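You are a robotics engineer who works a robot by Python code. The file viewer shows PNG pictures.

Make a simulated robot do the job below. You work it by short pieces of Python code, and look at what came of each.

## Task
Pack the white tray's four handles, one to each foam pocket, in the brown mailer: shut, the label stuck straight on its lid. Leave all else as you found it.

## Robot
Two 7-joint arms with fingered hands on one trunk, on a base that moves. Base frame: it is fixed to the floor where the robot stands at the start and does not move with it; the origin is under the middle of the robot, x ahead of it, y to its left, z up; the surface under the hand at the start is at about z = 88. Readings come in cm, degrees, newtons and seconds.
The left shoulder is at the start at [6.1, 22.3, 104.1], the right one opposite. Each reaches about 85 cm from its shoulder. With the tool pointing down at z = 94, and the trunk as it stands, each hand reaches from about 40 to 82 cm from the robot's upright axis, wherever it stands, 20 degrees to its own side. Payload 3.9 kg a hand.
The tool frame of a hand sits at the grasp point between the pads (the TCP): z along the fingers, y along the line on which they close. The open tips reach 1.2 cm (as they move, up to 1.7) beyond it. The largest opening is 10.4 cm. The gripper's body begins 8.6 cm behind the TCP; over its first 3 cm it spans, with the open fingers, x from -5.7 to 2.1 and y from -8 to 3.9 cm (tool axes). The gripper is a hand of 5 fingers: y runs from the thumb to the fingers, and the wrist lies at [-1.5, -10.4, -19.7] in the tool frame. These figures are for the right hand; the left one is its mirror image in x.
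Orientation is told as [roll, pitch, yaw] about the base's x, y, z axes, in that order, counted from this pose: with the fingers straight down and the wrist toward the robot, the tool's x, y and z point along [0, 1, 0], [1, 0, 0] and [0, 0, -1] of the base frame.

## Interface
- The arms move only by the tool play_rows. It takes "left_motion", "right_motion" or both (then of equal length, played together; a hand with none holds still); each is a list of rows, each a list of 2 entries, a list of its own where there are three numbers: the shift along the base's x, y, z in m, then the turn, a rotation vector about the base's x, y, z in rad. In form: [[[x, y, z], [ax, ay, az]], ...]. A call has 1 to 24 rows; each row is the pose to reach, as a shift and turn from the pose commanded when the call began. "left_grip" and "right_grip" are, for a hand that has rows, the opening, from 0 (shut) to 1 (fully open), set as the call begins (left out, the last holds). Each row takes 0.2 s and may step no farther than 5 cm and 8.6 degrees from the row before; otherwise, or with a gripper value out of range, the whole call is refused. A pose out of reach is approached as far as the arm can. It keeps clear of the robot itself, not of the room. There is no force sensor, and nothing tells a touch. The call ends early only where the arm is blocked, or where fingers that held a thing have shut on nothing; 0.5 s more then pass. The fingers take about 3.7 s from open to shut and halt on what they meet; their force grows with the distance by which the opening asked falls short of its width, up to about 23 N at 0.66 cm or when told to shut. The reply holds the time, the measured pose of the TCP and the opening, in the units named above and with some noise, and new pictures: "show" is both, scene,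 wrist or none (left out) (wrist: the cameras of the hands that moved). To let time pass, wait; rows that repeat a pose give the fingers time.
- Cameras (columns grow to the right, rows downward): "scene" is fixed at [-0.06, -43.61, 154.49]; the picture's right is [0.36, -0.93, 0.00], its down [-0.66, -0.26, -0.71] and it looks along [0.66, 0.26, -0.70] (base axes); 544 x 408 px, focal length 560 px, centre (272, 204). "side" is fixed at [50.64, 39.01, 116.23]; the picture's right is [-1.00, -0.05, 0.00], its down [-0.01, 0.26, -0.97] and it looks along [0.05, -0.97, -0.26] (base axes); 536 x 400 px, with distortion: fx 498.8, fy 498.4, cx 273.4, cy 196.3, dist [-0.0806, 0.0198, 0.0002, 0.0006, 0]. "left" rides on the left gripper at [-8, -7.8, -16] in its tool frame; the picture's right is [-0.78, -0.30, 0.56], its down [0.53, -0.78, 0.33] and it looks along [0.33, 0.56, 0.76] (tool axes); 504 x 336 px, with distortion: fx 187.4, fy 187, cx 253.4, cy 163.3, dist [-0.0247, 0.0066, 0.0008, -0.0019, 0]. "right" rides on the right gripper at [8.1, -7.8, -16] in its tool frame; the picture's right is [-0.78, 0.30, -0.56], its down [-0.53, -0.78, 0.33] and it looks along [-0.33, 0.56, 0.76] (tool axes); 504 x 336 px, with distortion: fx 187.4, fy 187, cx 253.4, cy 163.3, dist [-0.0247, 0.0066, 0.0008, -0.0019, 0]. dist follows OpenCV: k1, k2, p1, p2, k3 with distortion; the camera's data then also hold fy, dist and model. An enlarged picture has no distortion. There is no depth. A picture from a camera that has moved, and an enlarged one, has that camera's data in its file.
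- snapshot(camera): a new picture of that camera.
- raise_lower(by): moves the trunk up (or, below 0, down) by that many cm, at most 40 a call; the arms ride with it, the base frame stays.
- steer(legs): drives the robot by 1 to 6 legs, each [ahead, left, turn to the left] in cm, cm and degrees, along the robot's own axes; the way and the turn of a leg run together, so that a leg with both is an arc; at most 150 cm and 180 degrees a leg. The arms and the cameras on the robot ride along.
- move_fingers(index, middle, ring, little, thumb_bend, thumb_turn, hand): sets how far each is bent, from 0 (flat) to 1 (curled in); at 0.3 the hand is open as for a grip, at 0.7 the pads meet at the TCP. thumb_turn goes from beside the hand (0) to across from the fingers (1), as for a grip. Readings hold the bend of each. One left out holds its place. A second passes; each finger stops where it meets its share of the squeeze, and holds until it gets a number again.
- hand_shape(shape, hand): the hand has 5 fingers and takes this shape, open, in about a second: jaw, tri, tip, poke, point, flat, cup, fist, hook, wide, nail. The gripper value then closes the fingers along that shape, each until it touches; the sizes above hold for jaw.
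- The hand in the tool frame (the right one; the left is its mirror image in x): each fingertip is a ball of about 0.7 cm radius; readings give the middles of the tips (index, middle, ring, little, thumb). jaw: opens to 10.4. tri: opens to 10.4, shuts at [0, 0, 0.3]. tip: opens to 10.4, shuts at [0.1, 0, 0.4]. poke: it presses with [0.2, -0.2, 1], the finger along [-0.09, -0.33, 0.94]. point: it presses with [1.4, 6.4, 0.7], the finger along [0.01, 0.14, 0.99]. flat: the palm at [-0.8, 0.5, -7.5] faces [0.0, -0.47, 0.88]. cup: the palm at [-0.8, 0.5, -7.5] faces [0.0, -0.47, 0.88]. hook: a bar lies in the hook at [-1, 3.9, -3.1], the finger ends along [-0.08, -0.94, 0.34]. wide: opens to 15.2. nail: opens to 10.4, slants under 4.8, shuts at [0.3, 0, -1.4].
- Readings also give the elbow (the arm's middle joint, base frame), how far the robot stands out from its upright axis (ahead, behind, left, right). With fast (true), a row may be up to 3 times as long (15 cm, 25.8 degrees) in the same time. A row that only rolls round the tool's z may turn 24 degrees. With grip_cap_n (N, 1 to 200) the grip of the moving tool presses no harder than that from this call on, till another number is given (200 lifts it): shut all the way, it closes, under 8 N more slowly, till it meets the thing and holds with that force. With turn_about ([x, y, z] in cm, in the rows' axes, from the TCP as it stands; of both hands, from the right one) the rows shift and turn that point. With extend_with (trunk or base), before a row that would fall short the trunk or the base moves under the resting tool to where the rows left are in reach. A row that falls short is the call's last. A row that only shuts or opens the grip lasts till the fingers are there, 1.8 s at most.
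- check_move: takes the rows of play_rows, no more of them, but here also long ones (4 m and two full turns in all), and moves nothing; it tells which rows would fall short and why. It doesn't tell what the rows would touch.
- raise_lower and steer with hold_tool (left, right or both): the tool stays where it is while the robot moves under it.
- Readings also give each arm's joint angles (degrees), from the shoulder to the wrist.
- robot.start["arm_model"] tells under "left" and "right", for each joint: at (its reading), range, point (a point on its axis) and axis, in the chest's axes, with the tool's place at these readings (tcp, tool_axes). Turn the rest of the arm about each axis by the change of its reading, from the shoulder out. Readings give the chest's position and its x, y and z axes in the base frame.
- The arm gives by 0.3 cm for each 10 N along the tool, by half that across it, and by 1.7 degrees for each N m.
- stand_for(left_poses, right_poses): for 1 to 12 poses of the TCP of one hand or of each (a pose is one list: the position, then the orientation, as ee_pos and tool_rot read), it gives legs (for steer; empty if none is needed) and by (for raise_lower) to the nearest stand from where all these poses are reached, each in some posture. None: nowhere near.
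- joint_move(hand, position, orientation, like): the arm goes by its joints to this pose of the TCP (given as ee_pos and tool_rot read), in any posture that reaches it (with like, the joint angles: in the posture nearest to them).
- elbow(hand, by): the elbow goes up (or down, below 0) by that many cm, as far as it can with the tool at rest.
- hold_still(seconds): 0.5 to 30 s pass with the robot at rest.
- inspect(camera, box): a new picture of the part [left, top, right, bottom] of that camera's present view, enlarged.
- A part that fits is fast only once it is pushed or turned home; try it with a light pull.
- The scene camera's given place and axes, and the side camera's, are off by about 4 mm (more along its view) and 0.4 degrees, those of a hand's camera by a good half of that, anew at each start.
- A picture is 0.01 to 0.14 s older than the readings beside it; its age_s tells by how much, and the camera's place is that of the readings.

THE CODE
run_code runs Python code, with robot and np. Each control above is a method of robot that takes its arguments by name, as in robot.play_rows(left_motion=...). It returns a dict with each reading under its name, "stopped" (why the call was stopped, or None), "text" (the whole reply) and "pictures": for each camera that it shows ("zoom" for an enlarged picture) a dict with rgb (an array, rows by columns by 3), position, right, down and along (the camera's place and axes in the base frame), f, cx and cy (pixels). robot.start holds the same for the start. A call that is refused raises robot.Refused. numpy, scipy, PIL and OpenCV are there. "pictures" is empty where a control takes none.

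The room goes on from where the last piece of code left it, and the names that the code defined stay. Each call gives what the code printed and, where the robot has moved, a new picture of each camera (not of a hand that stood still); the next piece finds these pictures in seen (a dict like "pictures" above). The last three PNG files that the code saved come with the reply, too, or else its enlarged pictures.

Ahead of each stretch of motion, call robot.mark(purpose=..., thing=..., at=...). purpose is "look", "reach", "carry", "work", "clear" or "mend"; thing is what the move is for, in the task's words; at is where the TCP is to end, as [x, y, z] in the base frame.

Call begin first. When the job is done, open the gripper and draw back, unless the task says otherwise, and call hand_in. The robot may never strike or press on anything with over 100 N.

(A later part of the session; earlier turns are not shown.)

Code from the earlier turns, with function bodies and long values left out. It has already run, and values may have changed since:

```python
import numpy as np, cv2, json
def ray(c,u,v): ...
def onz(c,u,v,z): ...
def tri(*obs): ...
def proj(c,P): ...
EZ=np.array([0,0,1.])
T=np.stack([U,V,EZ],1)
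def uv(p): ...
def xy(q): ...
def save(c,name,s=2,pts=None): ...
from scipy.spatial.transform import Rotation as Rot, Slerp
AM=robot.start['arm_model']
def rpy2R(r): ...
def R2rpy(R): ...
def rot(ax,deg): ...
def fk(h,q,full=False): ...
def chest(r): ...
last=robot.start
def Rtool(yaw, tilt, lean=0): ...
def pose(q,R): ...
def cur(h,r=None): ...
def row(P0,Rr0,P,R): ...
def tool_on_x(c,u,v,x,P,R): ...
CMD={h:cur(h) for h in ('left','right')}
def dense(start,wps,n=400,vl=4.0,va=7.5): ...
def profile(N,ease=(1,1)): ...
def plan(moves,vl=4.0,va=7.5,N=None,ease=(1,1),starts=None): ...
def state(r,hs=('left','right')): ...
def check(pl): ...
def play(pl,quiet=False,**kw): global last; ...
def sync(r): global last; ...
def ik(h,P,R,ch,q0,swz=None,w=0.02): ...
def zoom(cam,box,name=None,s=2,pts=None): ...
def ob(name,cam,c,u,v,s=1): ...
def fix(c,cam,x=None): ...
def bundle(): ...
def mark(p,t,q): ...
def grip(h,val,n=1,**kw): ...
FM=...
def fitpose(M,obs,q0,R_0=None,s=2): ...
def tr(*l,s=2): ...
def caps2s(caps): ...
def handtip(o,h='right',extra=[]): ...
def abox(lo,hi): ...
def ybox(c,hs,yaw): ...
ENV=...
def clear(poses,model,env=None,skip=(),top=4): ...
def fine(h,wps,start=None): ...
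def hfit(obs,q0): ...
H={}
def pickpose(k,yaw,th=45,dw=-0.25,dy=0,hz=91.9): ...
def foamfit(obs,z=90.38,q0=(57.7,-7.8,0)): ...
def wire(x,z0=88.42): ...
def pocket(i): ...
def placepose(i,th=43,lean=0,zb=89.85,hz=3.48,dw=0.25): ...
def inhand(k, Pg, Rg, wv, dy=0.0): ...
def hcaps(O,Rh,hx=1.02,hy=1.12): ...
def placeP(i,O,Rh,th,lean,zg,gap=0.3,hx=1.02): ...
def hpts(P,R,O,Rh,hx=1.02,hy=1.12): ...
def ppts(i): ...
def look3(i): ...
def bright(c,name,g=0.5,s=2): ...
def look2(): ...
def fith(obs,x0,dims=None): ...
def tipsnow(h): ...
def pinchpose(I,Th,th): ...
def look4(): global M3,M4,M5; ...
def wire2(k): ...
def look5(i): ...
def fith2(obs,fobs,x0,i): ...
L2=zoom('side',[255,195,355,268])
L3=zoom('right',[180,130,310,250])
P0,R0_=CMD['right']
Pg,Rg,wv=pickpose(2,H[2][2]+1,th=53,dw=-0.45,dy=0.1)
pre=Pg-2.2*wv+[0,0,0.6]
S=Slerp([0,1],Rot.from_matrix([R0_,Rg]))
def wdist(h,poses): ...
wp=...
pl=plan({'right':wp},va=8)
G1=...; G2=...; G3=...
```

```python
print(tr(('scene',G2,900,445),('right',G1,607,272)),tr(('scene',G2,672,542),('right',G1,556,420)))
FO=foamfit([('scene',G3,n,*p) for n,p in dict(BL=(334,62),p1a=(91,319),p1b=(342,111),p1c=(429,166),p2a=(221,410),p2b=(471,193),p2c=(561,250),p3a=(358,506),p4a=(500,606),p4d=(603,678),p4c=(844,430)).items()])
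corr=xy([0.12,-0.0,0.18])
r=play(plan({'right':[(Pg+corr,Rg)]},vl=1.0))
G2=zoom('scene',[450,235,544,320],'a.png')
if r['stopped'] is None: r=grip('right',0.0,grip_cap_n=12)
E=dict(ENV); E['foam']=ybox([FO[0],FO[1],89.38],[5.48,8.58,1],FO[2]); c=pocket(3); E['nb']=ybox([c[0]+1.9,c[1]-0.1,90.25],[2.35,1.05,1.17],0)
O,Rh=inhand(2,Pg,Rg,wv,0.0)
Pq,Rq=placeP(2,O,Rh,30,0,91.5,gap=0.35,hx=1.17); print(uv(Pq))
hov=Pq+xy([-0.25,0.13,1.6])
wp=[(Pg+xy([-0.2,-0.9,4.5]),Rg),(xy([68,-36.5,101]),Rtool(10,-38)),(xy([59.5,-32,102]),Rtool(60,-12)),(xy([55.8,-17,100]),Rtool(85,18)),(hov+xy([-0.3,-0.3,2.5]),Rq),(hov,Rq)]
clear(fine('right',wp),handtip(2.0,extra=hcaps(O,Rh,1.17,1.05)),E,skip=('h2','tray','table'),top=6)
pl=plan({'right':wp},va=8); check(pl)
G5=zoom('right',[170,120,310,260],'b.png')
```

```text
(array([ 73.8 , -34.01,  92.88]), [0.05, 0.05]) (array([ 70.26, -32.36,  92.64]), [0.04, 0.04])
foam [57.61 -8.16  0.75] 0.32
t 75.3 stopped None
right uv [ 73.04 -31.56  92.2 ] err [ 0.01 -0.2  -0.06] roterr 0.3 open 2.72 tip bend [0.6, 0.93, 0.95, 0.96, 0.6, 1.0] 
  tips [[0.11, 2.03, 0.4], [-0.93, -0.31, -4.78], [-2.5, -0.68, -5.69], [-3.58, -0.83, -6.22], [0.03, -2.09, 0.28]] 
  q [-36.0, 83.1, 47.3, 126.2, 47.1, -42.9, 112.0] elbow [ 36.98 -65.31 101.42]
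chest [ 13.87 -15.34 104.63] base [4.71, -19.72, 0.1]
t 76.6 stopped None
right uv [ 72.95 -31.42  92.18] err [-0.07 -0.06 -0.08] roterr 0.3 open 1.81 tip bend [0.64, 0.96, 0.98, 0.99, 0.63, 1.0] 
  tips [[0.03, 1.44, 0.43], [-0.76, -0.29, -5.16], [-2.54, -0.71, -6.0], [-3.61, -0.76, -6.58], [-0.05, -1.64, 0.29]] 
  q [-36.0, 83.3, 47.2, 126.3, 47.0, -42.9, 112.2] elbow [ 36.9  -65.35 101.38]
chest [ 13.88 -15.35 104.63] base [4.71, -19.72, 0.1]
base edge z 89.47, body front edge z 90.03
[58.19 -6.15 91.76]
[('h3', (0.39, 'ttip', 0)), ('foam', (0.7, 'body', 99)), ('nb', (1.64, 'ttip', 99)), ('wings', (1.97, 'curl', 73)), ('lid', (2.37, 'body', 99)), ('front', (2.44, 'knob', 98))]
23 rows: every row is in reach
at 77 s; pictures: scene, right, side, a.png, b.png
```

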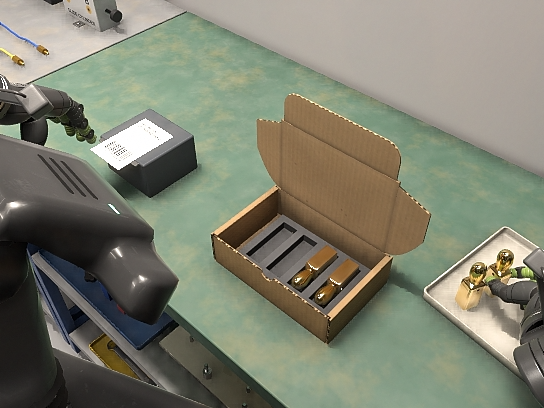

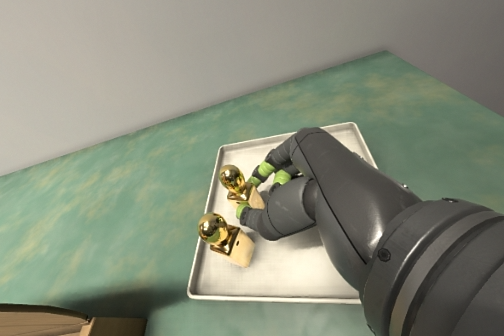

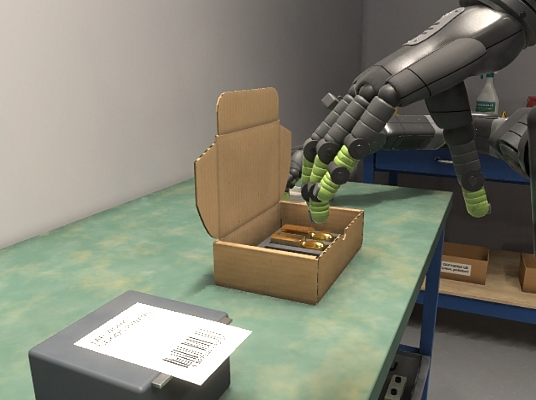

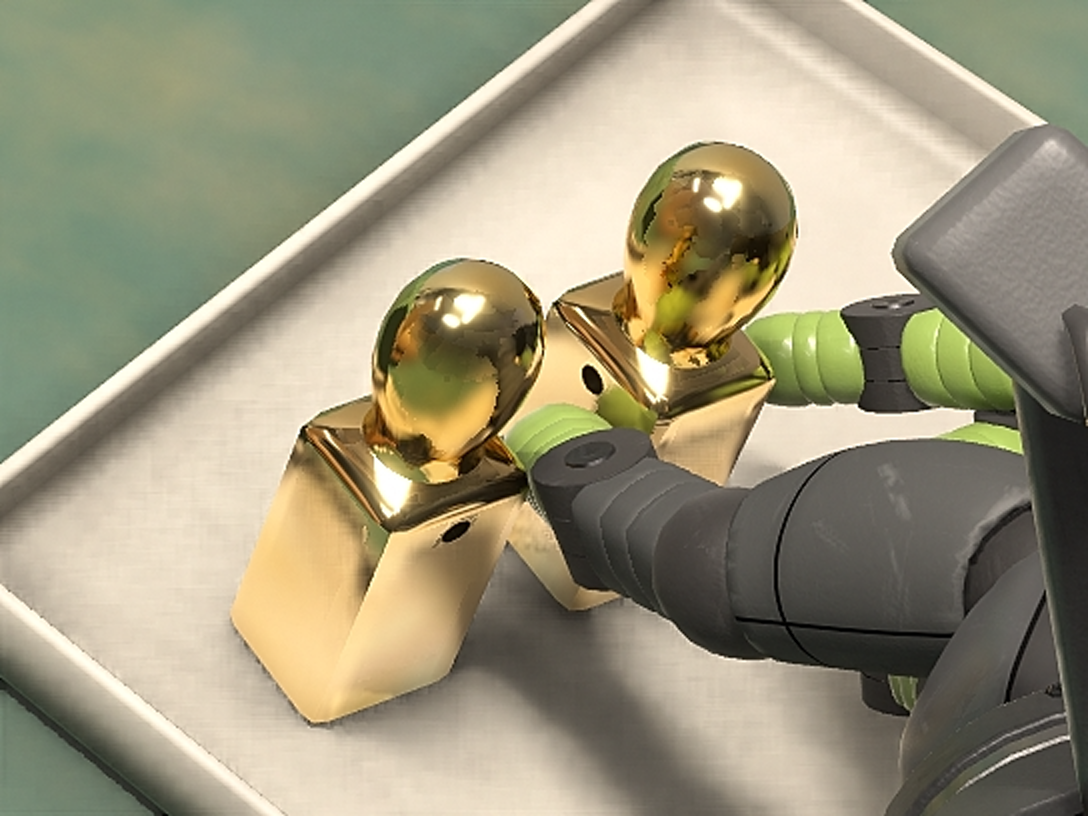

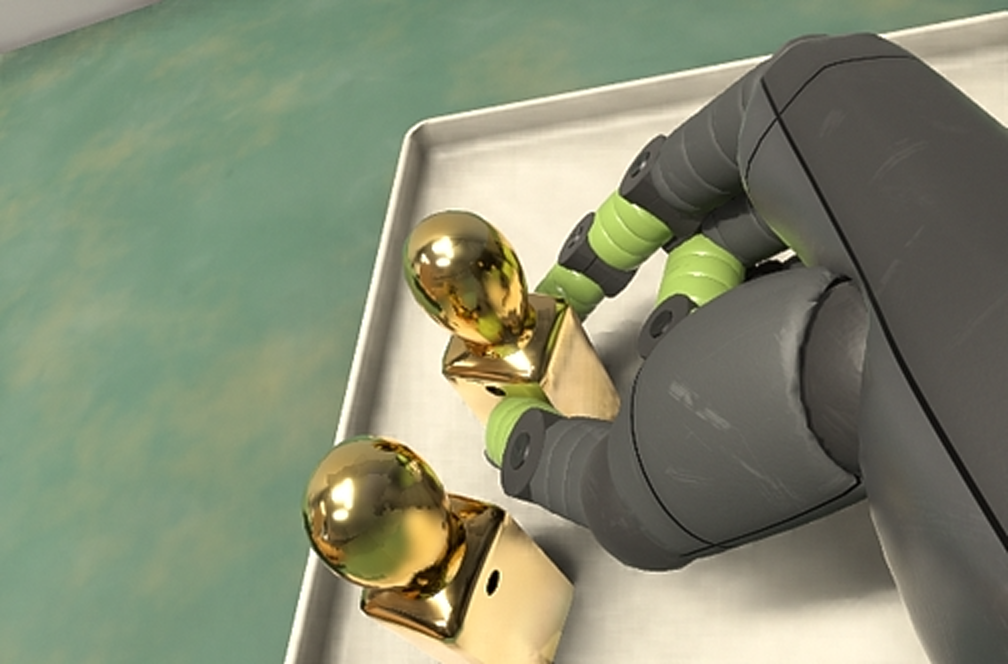

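```python
wp[-1]=(hov+[0,0,0.15],Rq)
mark('carry','handle',uv(Pq))
play(plan({'right':wp},va=8))
L1=look5(2)
print({n:(proj(fix(L1[0],'right'),xy([FO[0],FO[1],90.38])+T@rot(EZ,FO[2])@FM[n])[0]*2).round().tolist() for n in ('BL','p1b','p1c','p2b','p2c','p3c')})
```

```text
t 82.3 stopped None
right uv [58.03 -6.05 93.34] err [ 0.09 -0.03 -0.17] roterr 0.3 open 1.74 tip bend [0.64, 1.0, 1.0, 1.0, 0.63, 1.0] 
  tips [[0.02, 1.5, 0.43], [-0.8, -0.14, -5.96], [-2.63, -0.4, -6.51], [-3.73, -0.48, -7.21], [0.1, -1.72, 0.28]] 
  q [-40.4, 139.0, 61.7, 129.3, 68.2, -43.3, 23.2] elbow [ 52.62 -45.62 119.78]
chest [ 13.89 -15.19 104.81] base [4.71, -19.72, 0.1]
{'BL': [565.0, 160.0], 'p1b': [526.0, 176.0], 'p1c': [483.0, 298.0], 'p2b': [460.0, 361.0], 'p2c': [408.0, 508.0], 'p3c': [317.0, 764.0]}
at 82 s; pictures: scene, right, side, a.png, b.png, c.png
```

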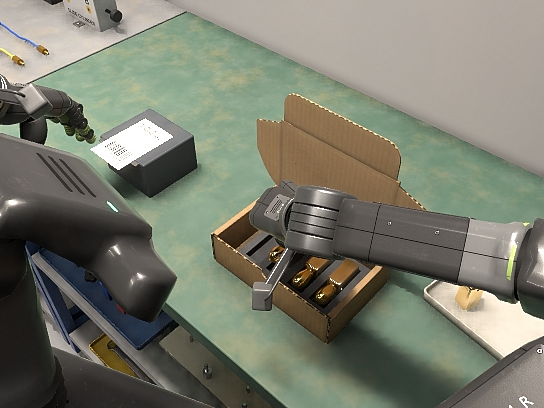

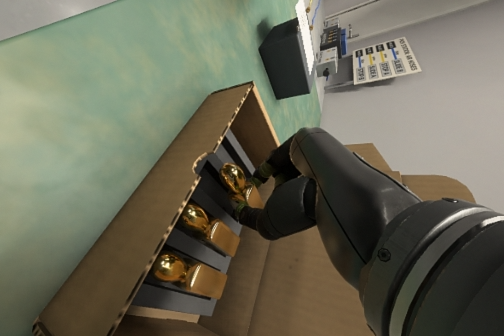

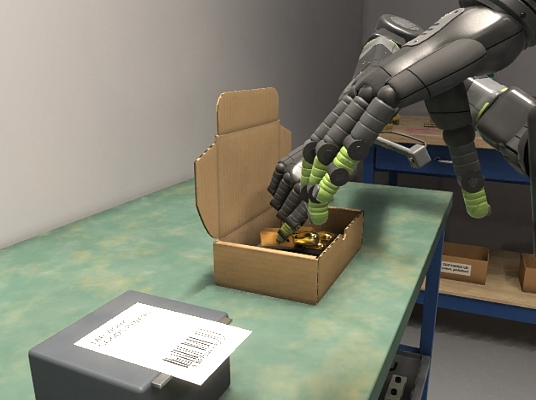

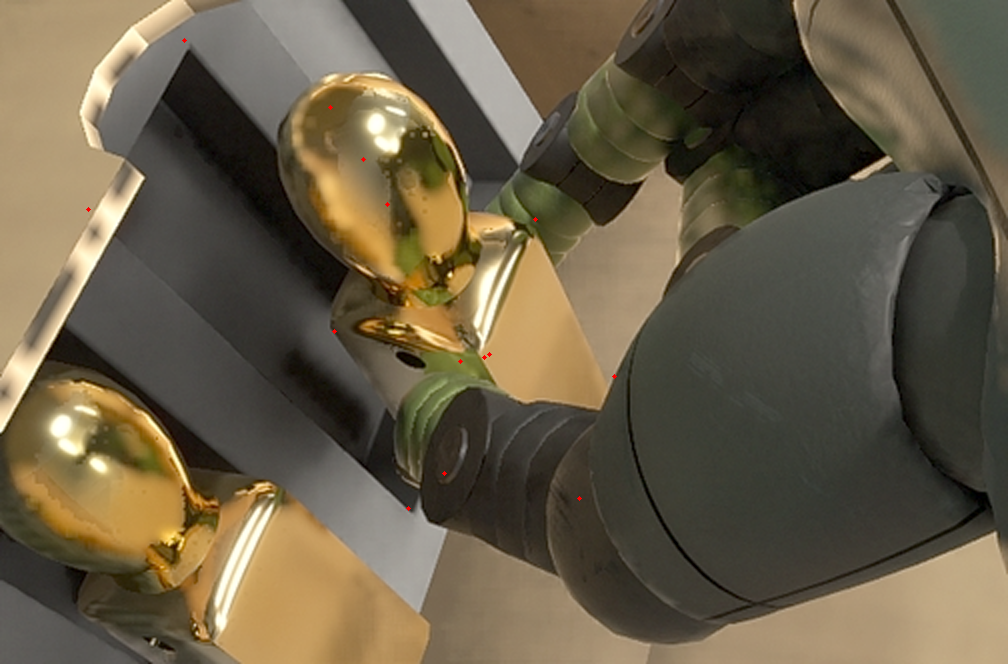

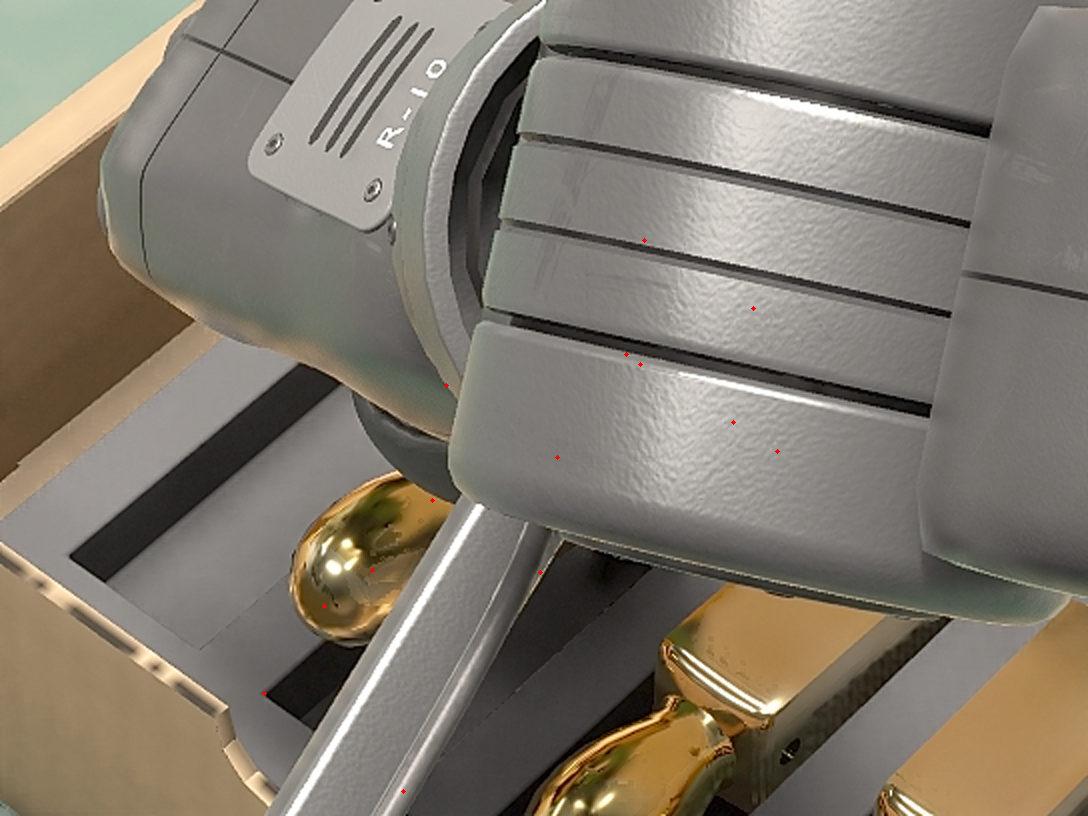

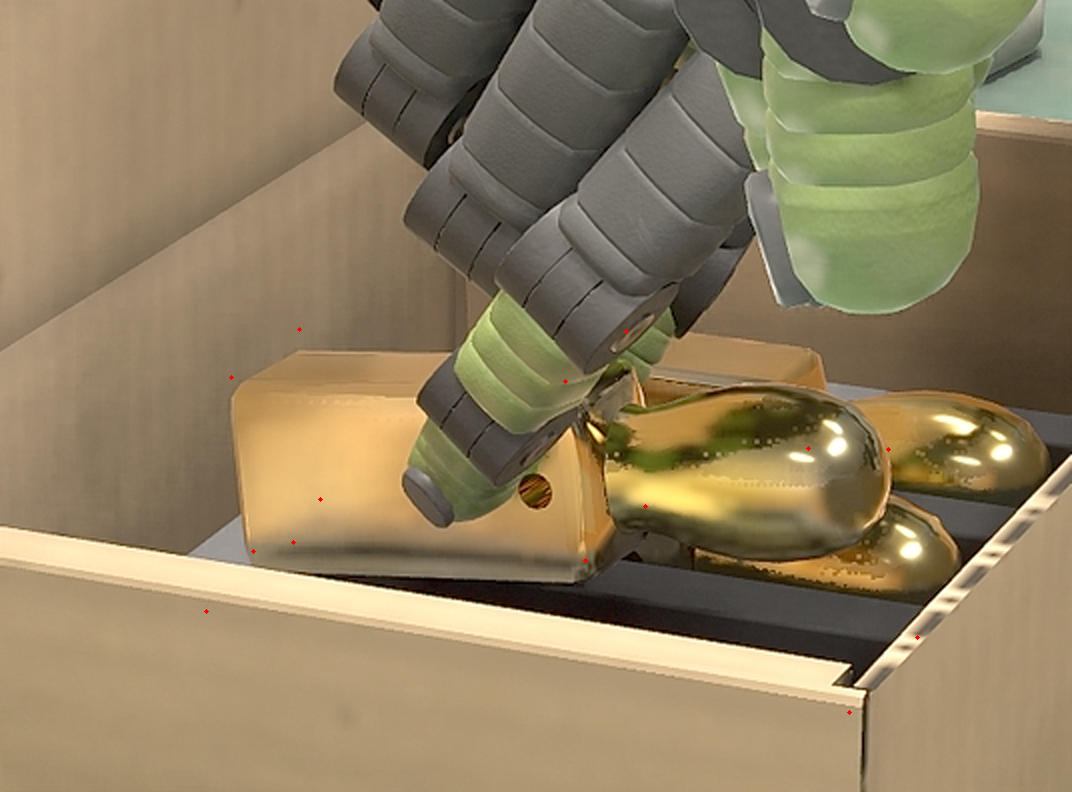

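```python
x=fith2([('side',L1[2],('b',1,1),230,392),('side',L1[2],('b',-1,1),298,349),('side',L1[2],('b',1,-1),249,572),('side',L1[2],('s',1,-1),581,585),('side',L1[2],('h',1,0),535,492),('side',L1[2],('k',0,0),803,472),('right',L1[0],('s',1,1),535,228),('right',L1[0],('s',-1,1),480,355),('right',L1[0],('s',-1,-1),328,326),('right',L1[0],('h',-1,0),409,359),('right',L1[0],('k',0,0),368,165),('scene',L1[1],('k',0,0),368,566)],[('right',L1[0],'p2a',189,45),('right',L1[0],'p2c',413,513)],[61.5,-6,92,0,8,0],2)
def insert_rows(x,i,zend=-0.9,uend=4.08,lean=0):
    R=Rot.from_euler('xyz',x[3:6],degrees=True).as_matrix(); c=pocket(i)+[0,0,90.38]; Rp=rot(EZ,FO[2])
    P0,R0_=CMD['right']; dR=rot([1,0,0],lean)@rot(EZ,FO[2]-x[5]); p0=uv(P0)
    e=(p0+dR@(x[:3]+R@[0,0,-x[7]]-p0)-c)@Rp; m=(p0+dR@(x[:3]+R@[-1.5,0,-x[7]*0.8]-p0)-c)@Rp
    d=np.array([uend-e[0],-m[1],zend-e[2]]); print('shift',d,'yaw',FO[2]-x[5],'roll',x[3])
    return [(P0+xy(Rp@(d*w)),T@dR@T.T@R0_) for w in ([0,1,0.12],[0.15,1,0.45],[0.6,1,0.8],[1,1,1])],d
rows,d=insert_rows(x,2)
if abs(d[1])<0.35 and abs(x[3])<5 and abs(FO[2]-x[5])<4:
    r=play({'right':rows})
L2=zoom('side',[245,198,345,271]); bright(L2,'a.png',0.65)
L3=zoom('right',[180,130,310,250]); bright(L3,'b.png',0.6)
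```

```text
[61.5  -5.96 92.09  1.96  7.44 -0.1   1.03  1.21  4.58  7.21 -0.06  0.05 -0.09] rms 1.15
lower corners rel. pocket [[3.78, 1.23, 0.55], [3.74, -0.83, 0.48]]
lower corners rel. pocket [[-0.76, 1.3, 1.14], [-0.8, -0.77, 1.07]]
tip [-4.37  0.28  2.79]
shift [ 0.32 -0.24 -1.41] yaw 0.8478641673975478 roll 1.9630294042862189
t 83.4 stopped None
right uv [58.38 -6.35 92.03] err [ 0.11 -0.09 -0.07] roterr 0.3 open 1.81 tip bend [0.64, 1.0, 1.0, 1.0, 0.63, 1.0] 
  tips [[0.04, 1.55, 0.42], [-0.8, -0.14, -5.96], [-2.63, -0.4, -6.51], [-3.73, -0.48, -7.21], [-0.08, -1.59, 0.3]] 
  q [-41.9, 138.3, 60.5, 129.6, 65.8, -42.1, 23.1] elbow [ 52.23 -46.14 118.95]
chest [ 13.89 -15.19 104.81] base [4.71, -19.72, 0.1]
at 83 s; pictures: scene, right, side, a.png, b.png
```

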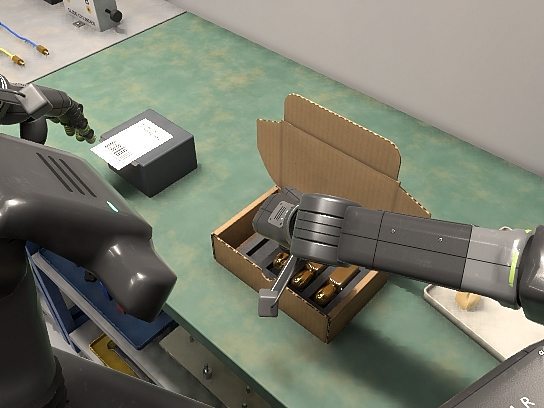

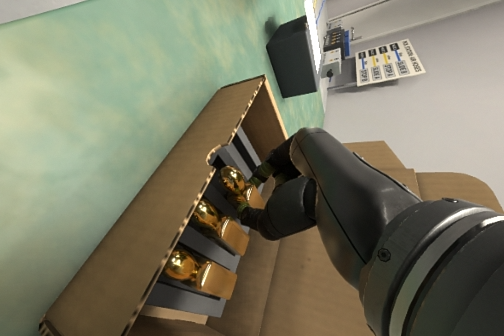

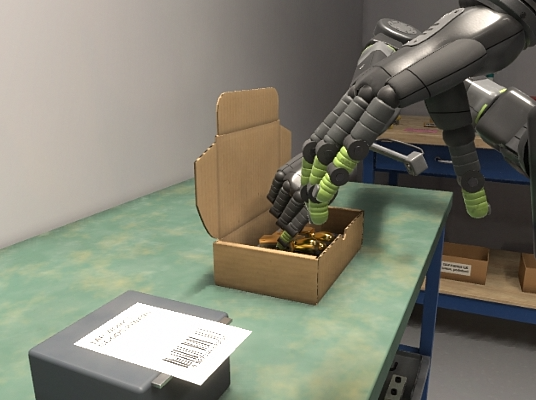

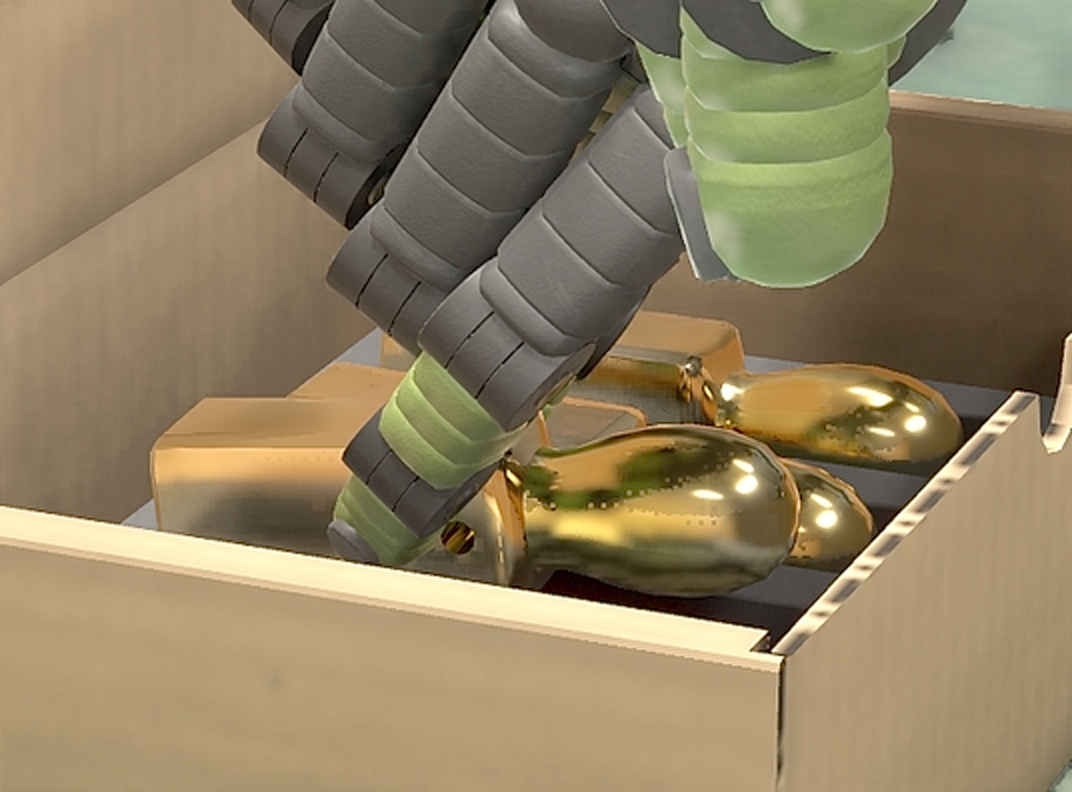

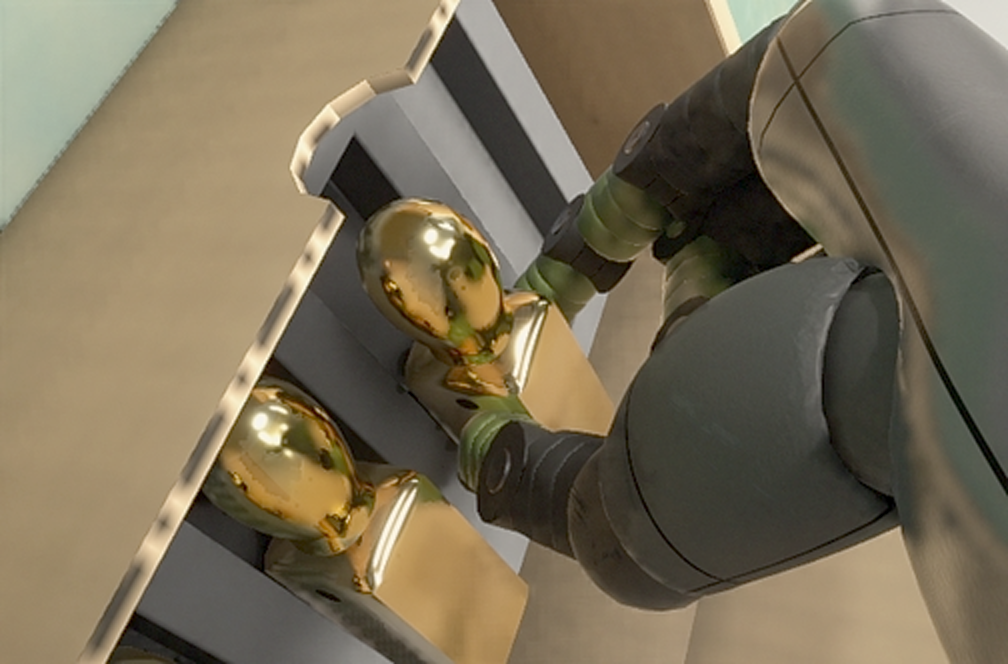

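```python
x=fith2([('side',L2,('b',1,1),149,443),('side',L2,('b',-1,1),203,397),('side',L2,('h',1,0),458,537),('side',L2,('k',0,0),716,512),('right',L3,('s',1,1),553,299),('right',L3,('s',-1,1),515,396),('right',L3,('s',-1,-1),403,382),('right',L3,('h',-1,0),466,404),('right',L3,('k',0,0),427,268)],[('right',L3,'p2a',354,136)],[61.5,-6,91,0,8,0],2)
L4=zoom('right',[205,160,275,225]); bright(L4,'a.png',0.45)
L5=zoom('scene',[255,225,345,293]); bright(L5,'b.png',0.5)
```

```text
[61.76 -5.91 91.01  1.5   5.94  5.68  1.03  1.19  4.61  7.21 -0.06  0.02 -0.01] rms 1.07
lower corners rel. pocket [[3.96, 1.24, -0.53], [4.13, -0.8, -0.58]]
lower corners rel. pocket [[-0.6, 0.85, -0.05], [-0.43, -1.2, -0.1]]
tip [-4.1  -0.51  1.49]
at 83 s; pictures: a.png, b.png
```

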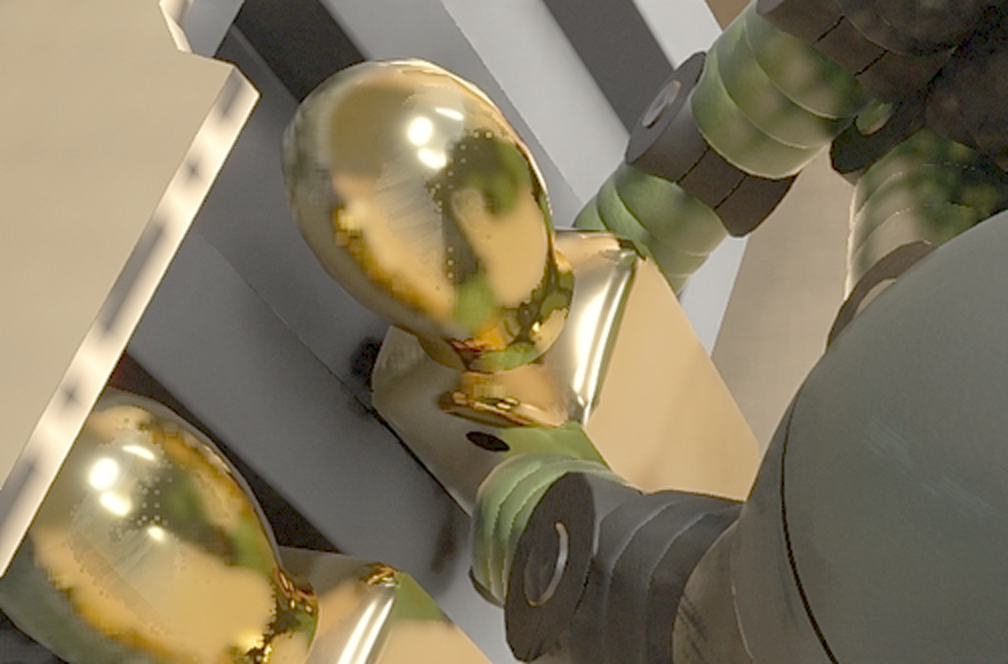

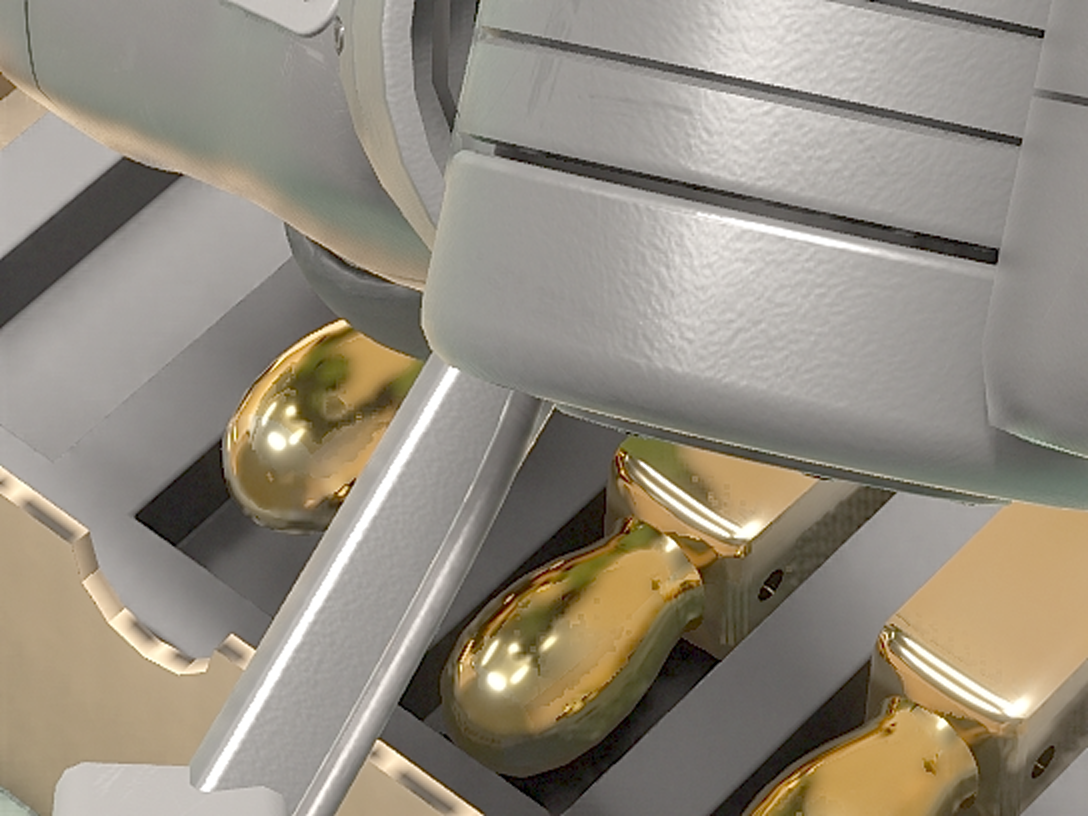

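```python
x=fith2([('side',L2,('b',1,1),149,443),('side',L2,('b',-1,1),205,396),('side',L2,('h',1,0),458,537),('side',L2,('k',0,0),716,512),('right',L4,('s',1,1),650,245),('right',L4,('s',-1,1),580,428),('right',L4,('s',-1,-1),370,400),('right',L4,('h',-1,0),487,441),('right',L4,('k',0,0),412,188),('scene',L5,('k',0,0),318,434)],[('right',L3,'p2a',354,136)],[61.5,-6,91,0,8,0],2)
print(tipsnow('right')[[0,4]])
```

```text
[61.76 -6.   90.98  1.2   6.7   4.36  1.04  1.19  4.61  7.18 -0.06  0.02  0.01] rms 1.48
lower corners rel. pocket [[3.97, 1.16, -0.56], [4.1, -0.91, -0.6]]
lower corners rel. pocket [[-0.6, 0.87, -0.02], [-0.47, -1.2, -0.07]]
tip [-4.1  -0.42  1.57]
[[58.3  -4.76 91.7 ]
 [58.56 -7.88 91.8 ]]
at 83 s; pictures: scene, side
```

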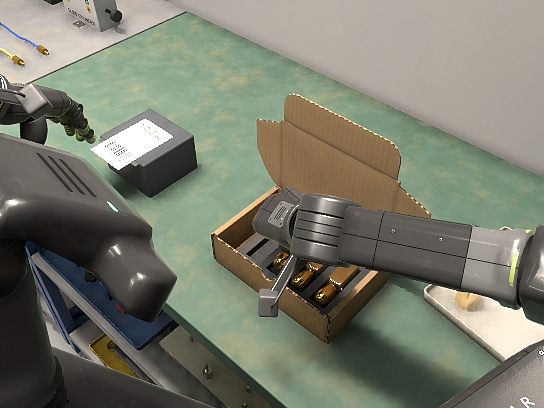

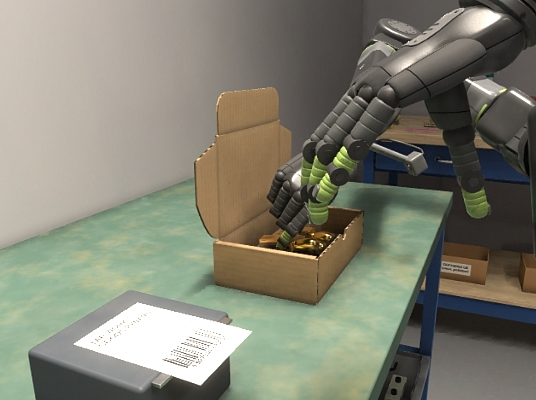

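```python
P0,R0_=CMD['right']
r=play({'right':[(P0+xy([0,0.2,0.0]),rot(EZ,-1.5)@R0_)]})
L2=zoom('side',[245,198,345,271]); bright(L2,'a.png',0.65)
L4=zoom('right',[205,150,285,225]); bright(L4,'b.png',0.45)
L5=zoom('scene',[255,225,345,293]); bright(L5,'c.png',0.5)
```

```text
t 84.0 stopped None
right uv [58.34 -6.11 92.01] err [ 0.07 -0.05 -0.09] roterr 0.3 open 1.81 tip bend [0.64, 1.0, 1.0, 1.0, 0.63, 1.0] 
  tips [[0.04, 1.55, 0.42], [-0.8, -0.14, -5.96], [-2.63, -0.4, -6.51], [-3.73, -0.48, -7.21], [-0.08, -1.59, 0.3]] 
  q [-42.0, 139.2, 60.8, 129.5, 65.1, -43.4, 25.5] elbow [ 52.51 -45.39 119.13]
chest [ 13.89 -15.16 104.81] base [4.71, -19.72, 0.1]
at 84 s; pictures: scene, side, a.png, b.png, c.png
```

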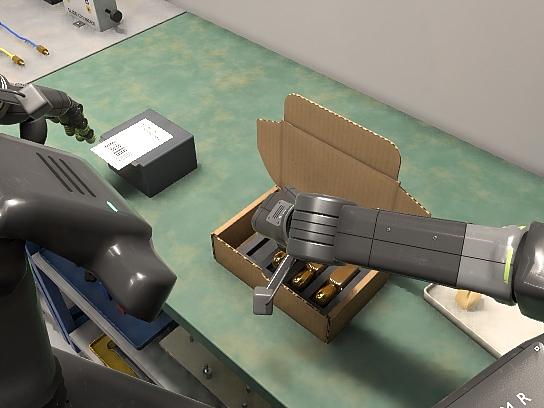

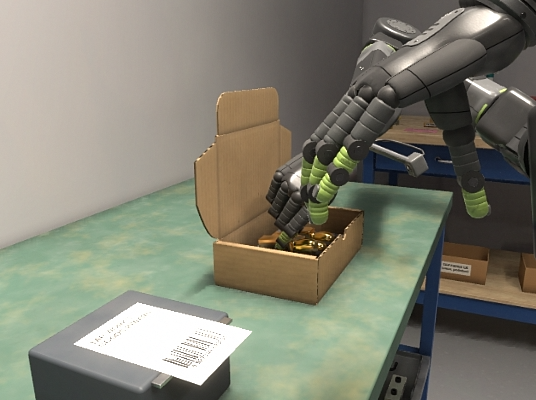

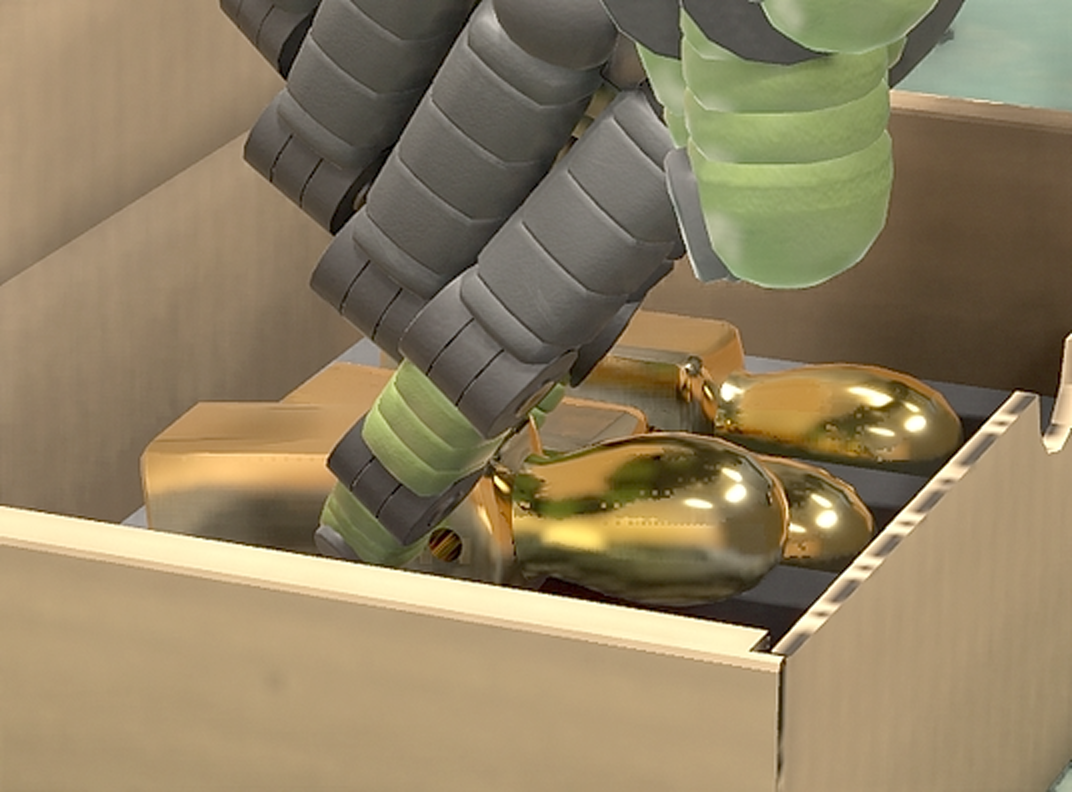

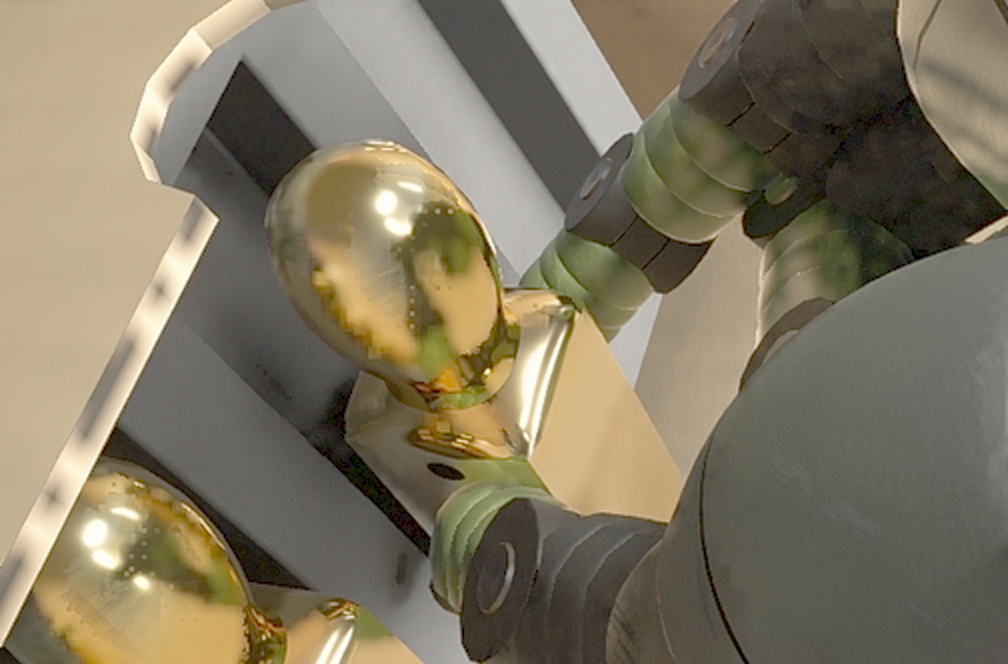

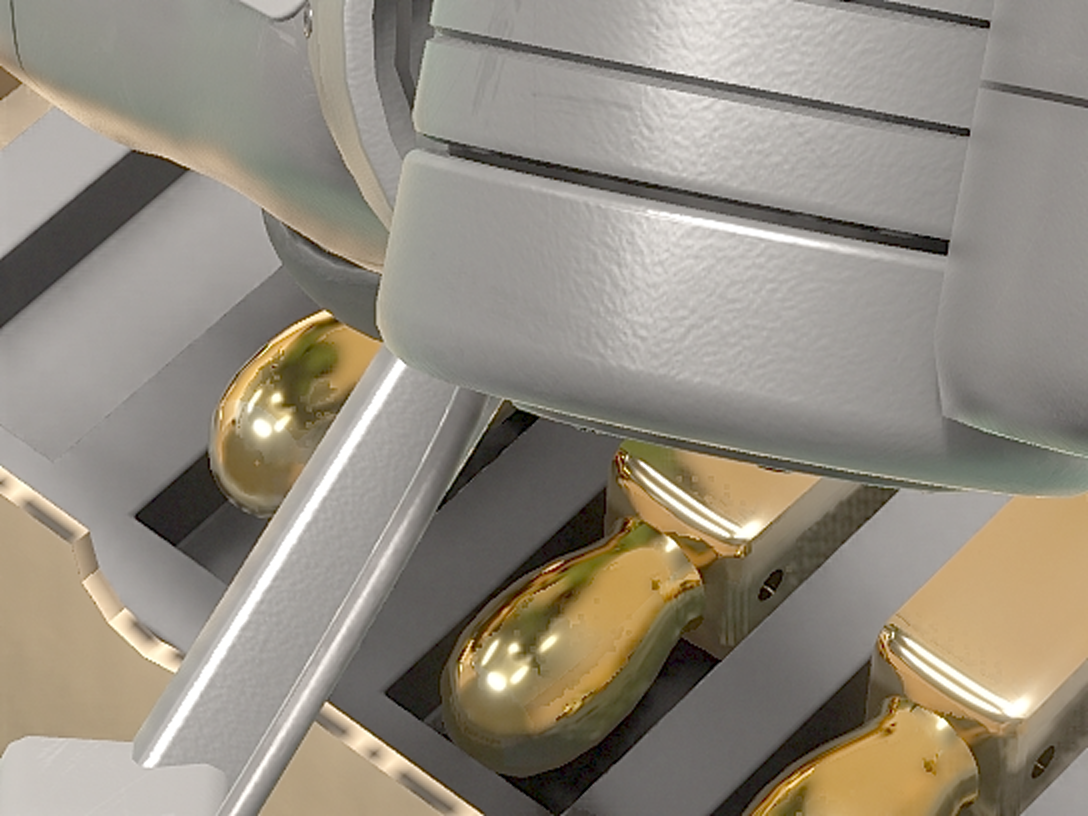

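```python
mark('clear','handle',uv(CMD['right'][0]))
grip('right',0.245)
L2=zoom('side',[245,198,345,271]); bright(L2,'a.png',0.65)
L3=zoom('right',[180,130,310,250]); bright(L3,'b.png',0.6)
```

```text
t 85.5 stopped None
right uv [58.34 -6.11 92.  ] err [ 0.07 -0.05 -0.1 ] roterr 0.2 open 2.39 tip bend [0.6, 0.94, 0.96, 0.97, 0.6, 1.0] 
  tips [[-0.05, 1.97, 0.42], [-0.76, -0.38, -4.88], [-2.52, -0.71, -5.73], [-3.75, -0.79, -6.22], [-0.03, -1.99, 0.31]] 
  q [-42.0, 139.3, 60.8, 129.4, 65.1, -43.3, 25.5] elbow [ 52.51 -45.39 119.13]
chest [ 13.87 -15.18 104.81] base [4.71, -19.72, 0.1]
at 86 s; pictures: scene, right, side, a.png, b.png
```

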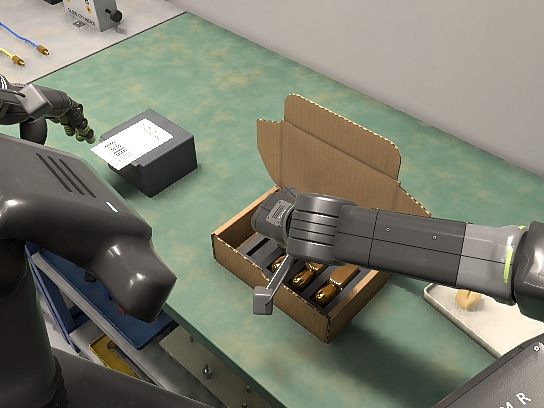

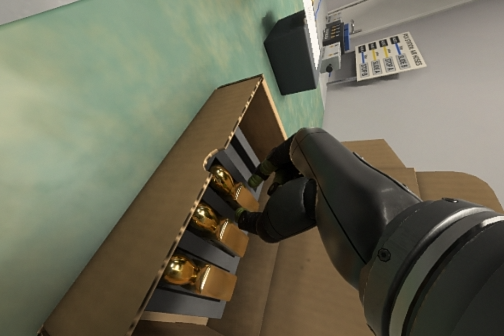

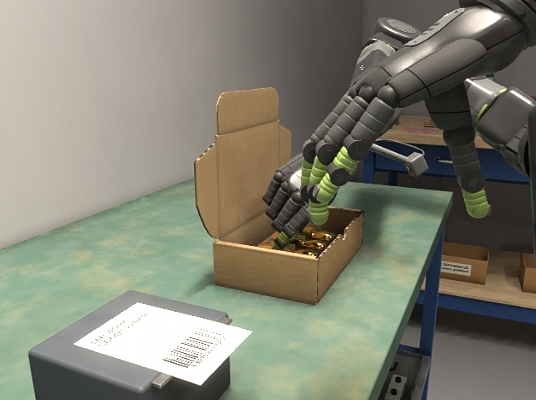

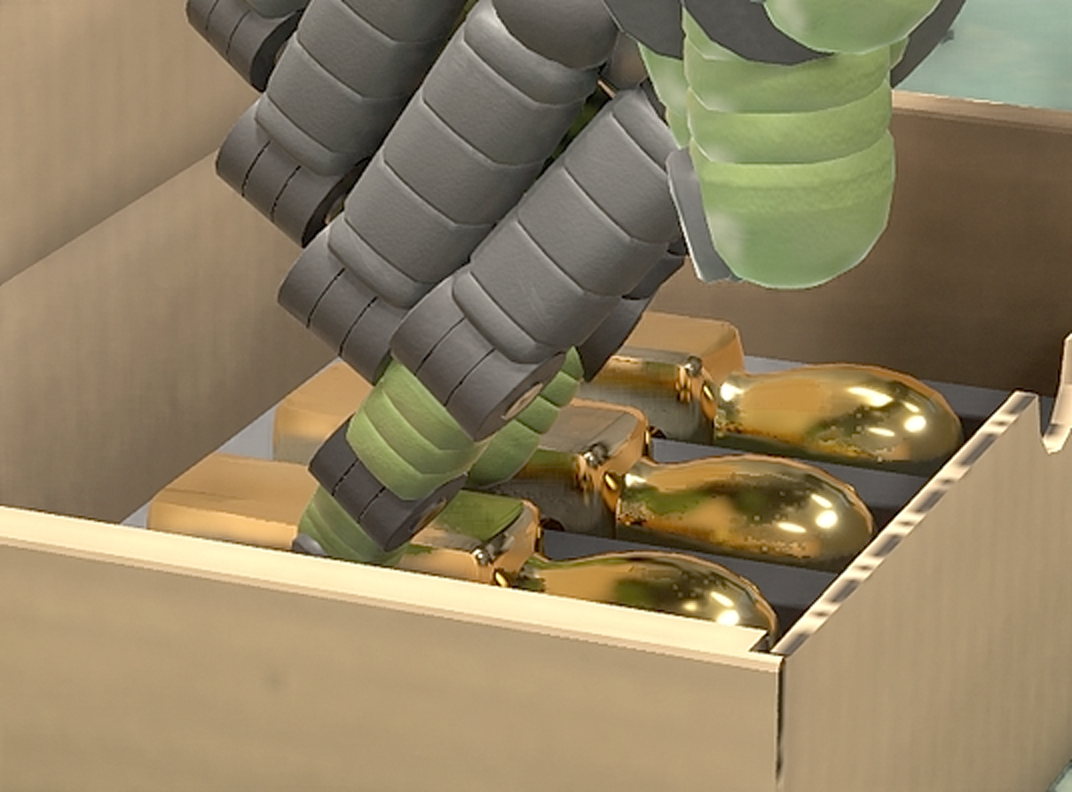

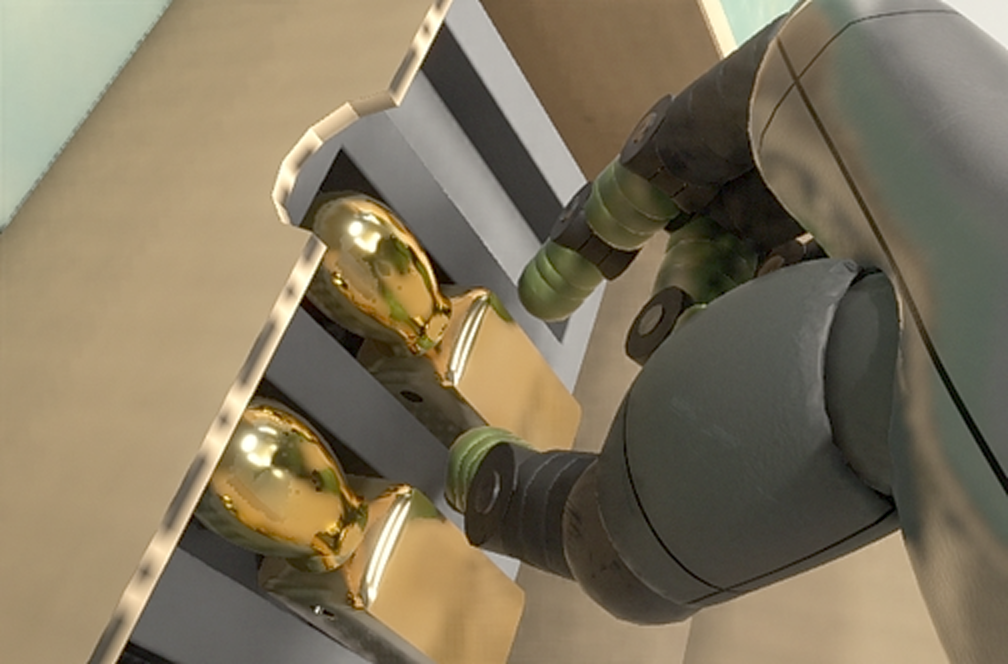

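```python
ENV.pop('h2',None)
P0,R0_=CMD['right']
Pg,Rg,wv=pickpose(3,H[3][2]+90,th=45,dw=-0.35)
corr=xy([0.12,-0.03,0.18])
pre=Pg-2.6*wv+[0,0,1.2]
wp=[(P0+xy([-0.8,0,3.2]),R0_),(xy([56,-15,99.5]),Rtool(87,22)),(xy([60,-31,101.5]),Rtool(76,-8)),(xy([70,-33.5,99]),Rtool(68,-36)),(pre+corr,Rg),(Pg+corr,Rg)]
clear(fine('right',wp),handtip(3.2),skip=('table',),top=6)
pl=plan({'right':wp[:-1]},ease=(1,0)); pl['right']+=plan({'right':wp[-1:]},vl=1.5,ease=(0,1),starts={'right':wp[-2]})['right']
if check(pl):
    mark('reach','handle',uv(Pg)); r=play(pl,right_grip=0.31)
    G1=zoom('right',[170,120,310,260]); save(fix(G1,'right'),'a.png',2,wire2(3))
    G2=zoom('scene',[440,235,534,320]); save(fix(G2,'scene'),'b.png',2,wire2(3))
    G3=zoom('scene',[235,205,395,330]); bright(G3,'c.png',0.7)
```

```text
[('h3', (0.37, 'ttip', 98)), ('tray', (1.35, 'itip', 99)), ('wings', (1.54, 'curl', 41)), ('lid', (3.11, 'curl', 34)), ('front', (4.02, 'tbase', 0)), ('lwall', (4.08, 'iprox', 0))]
17 rows: every row is in reach
t 89.4 stopped None
right uv [ 69.61 -29.37  92.22] err [ 0.14 -0.13 -0.07] roterr 0.4 open 3.04 tip bend [0.57, 0.93, 0.95, 0.96, 0.58, 1.0] 
  tips [[0.05, 2.35, 0.37], [-0.86, -0.42, -4.7], [-2.5, -0.67, -5.55], [-3.75, -0.79, -6.22], [0.04, -2.41, 0.26]] 
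  q [-57.4, 116.5, 57.2, 69.6, 159.9, -80.6, -35.0] elbow [ 50.54 -55.89 109.15]
chest [ 13.9  -15.26 104.82] base [4.7, -19.72, 0.1]
at 89 s; pictures: scene, right, side, a.png, b.png, c.png
```

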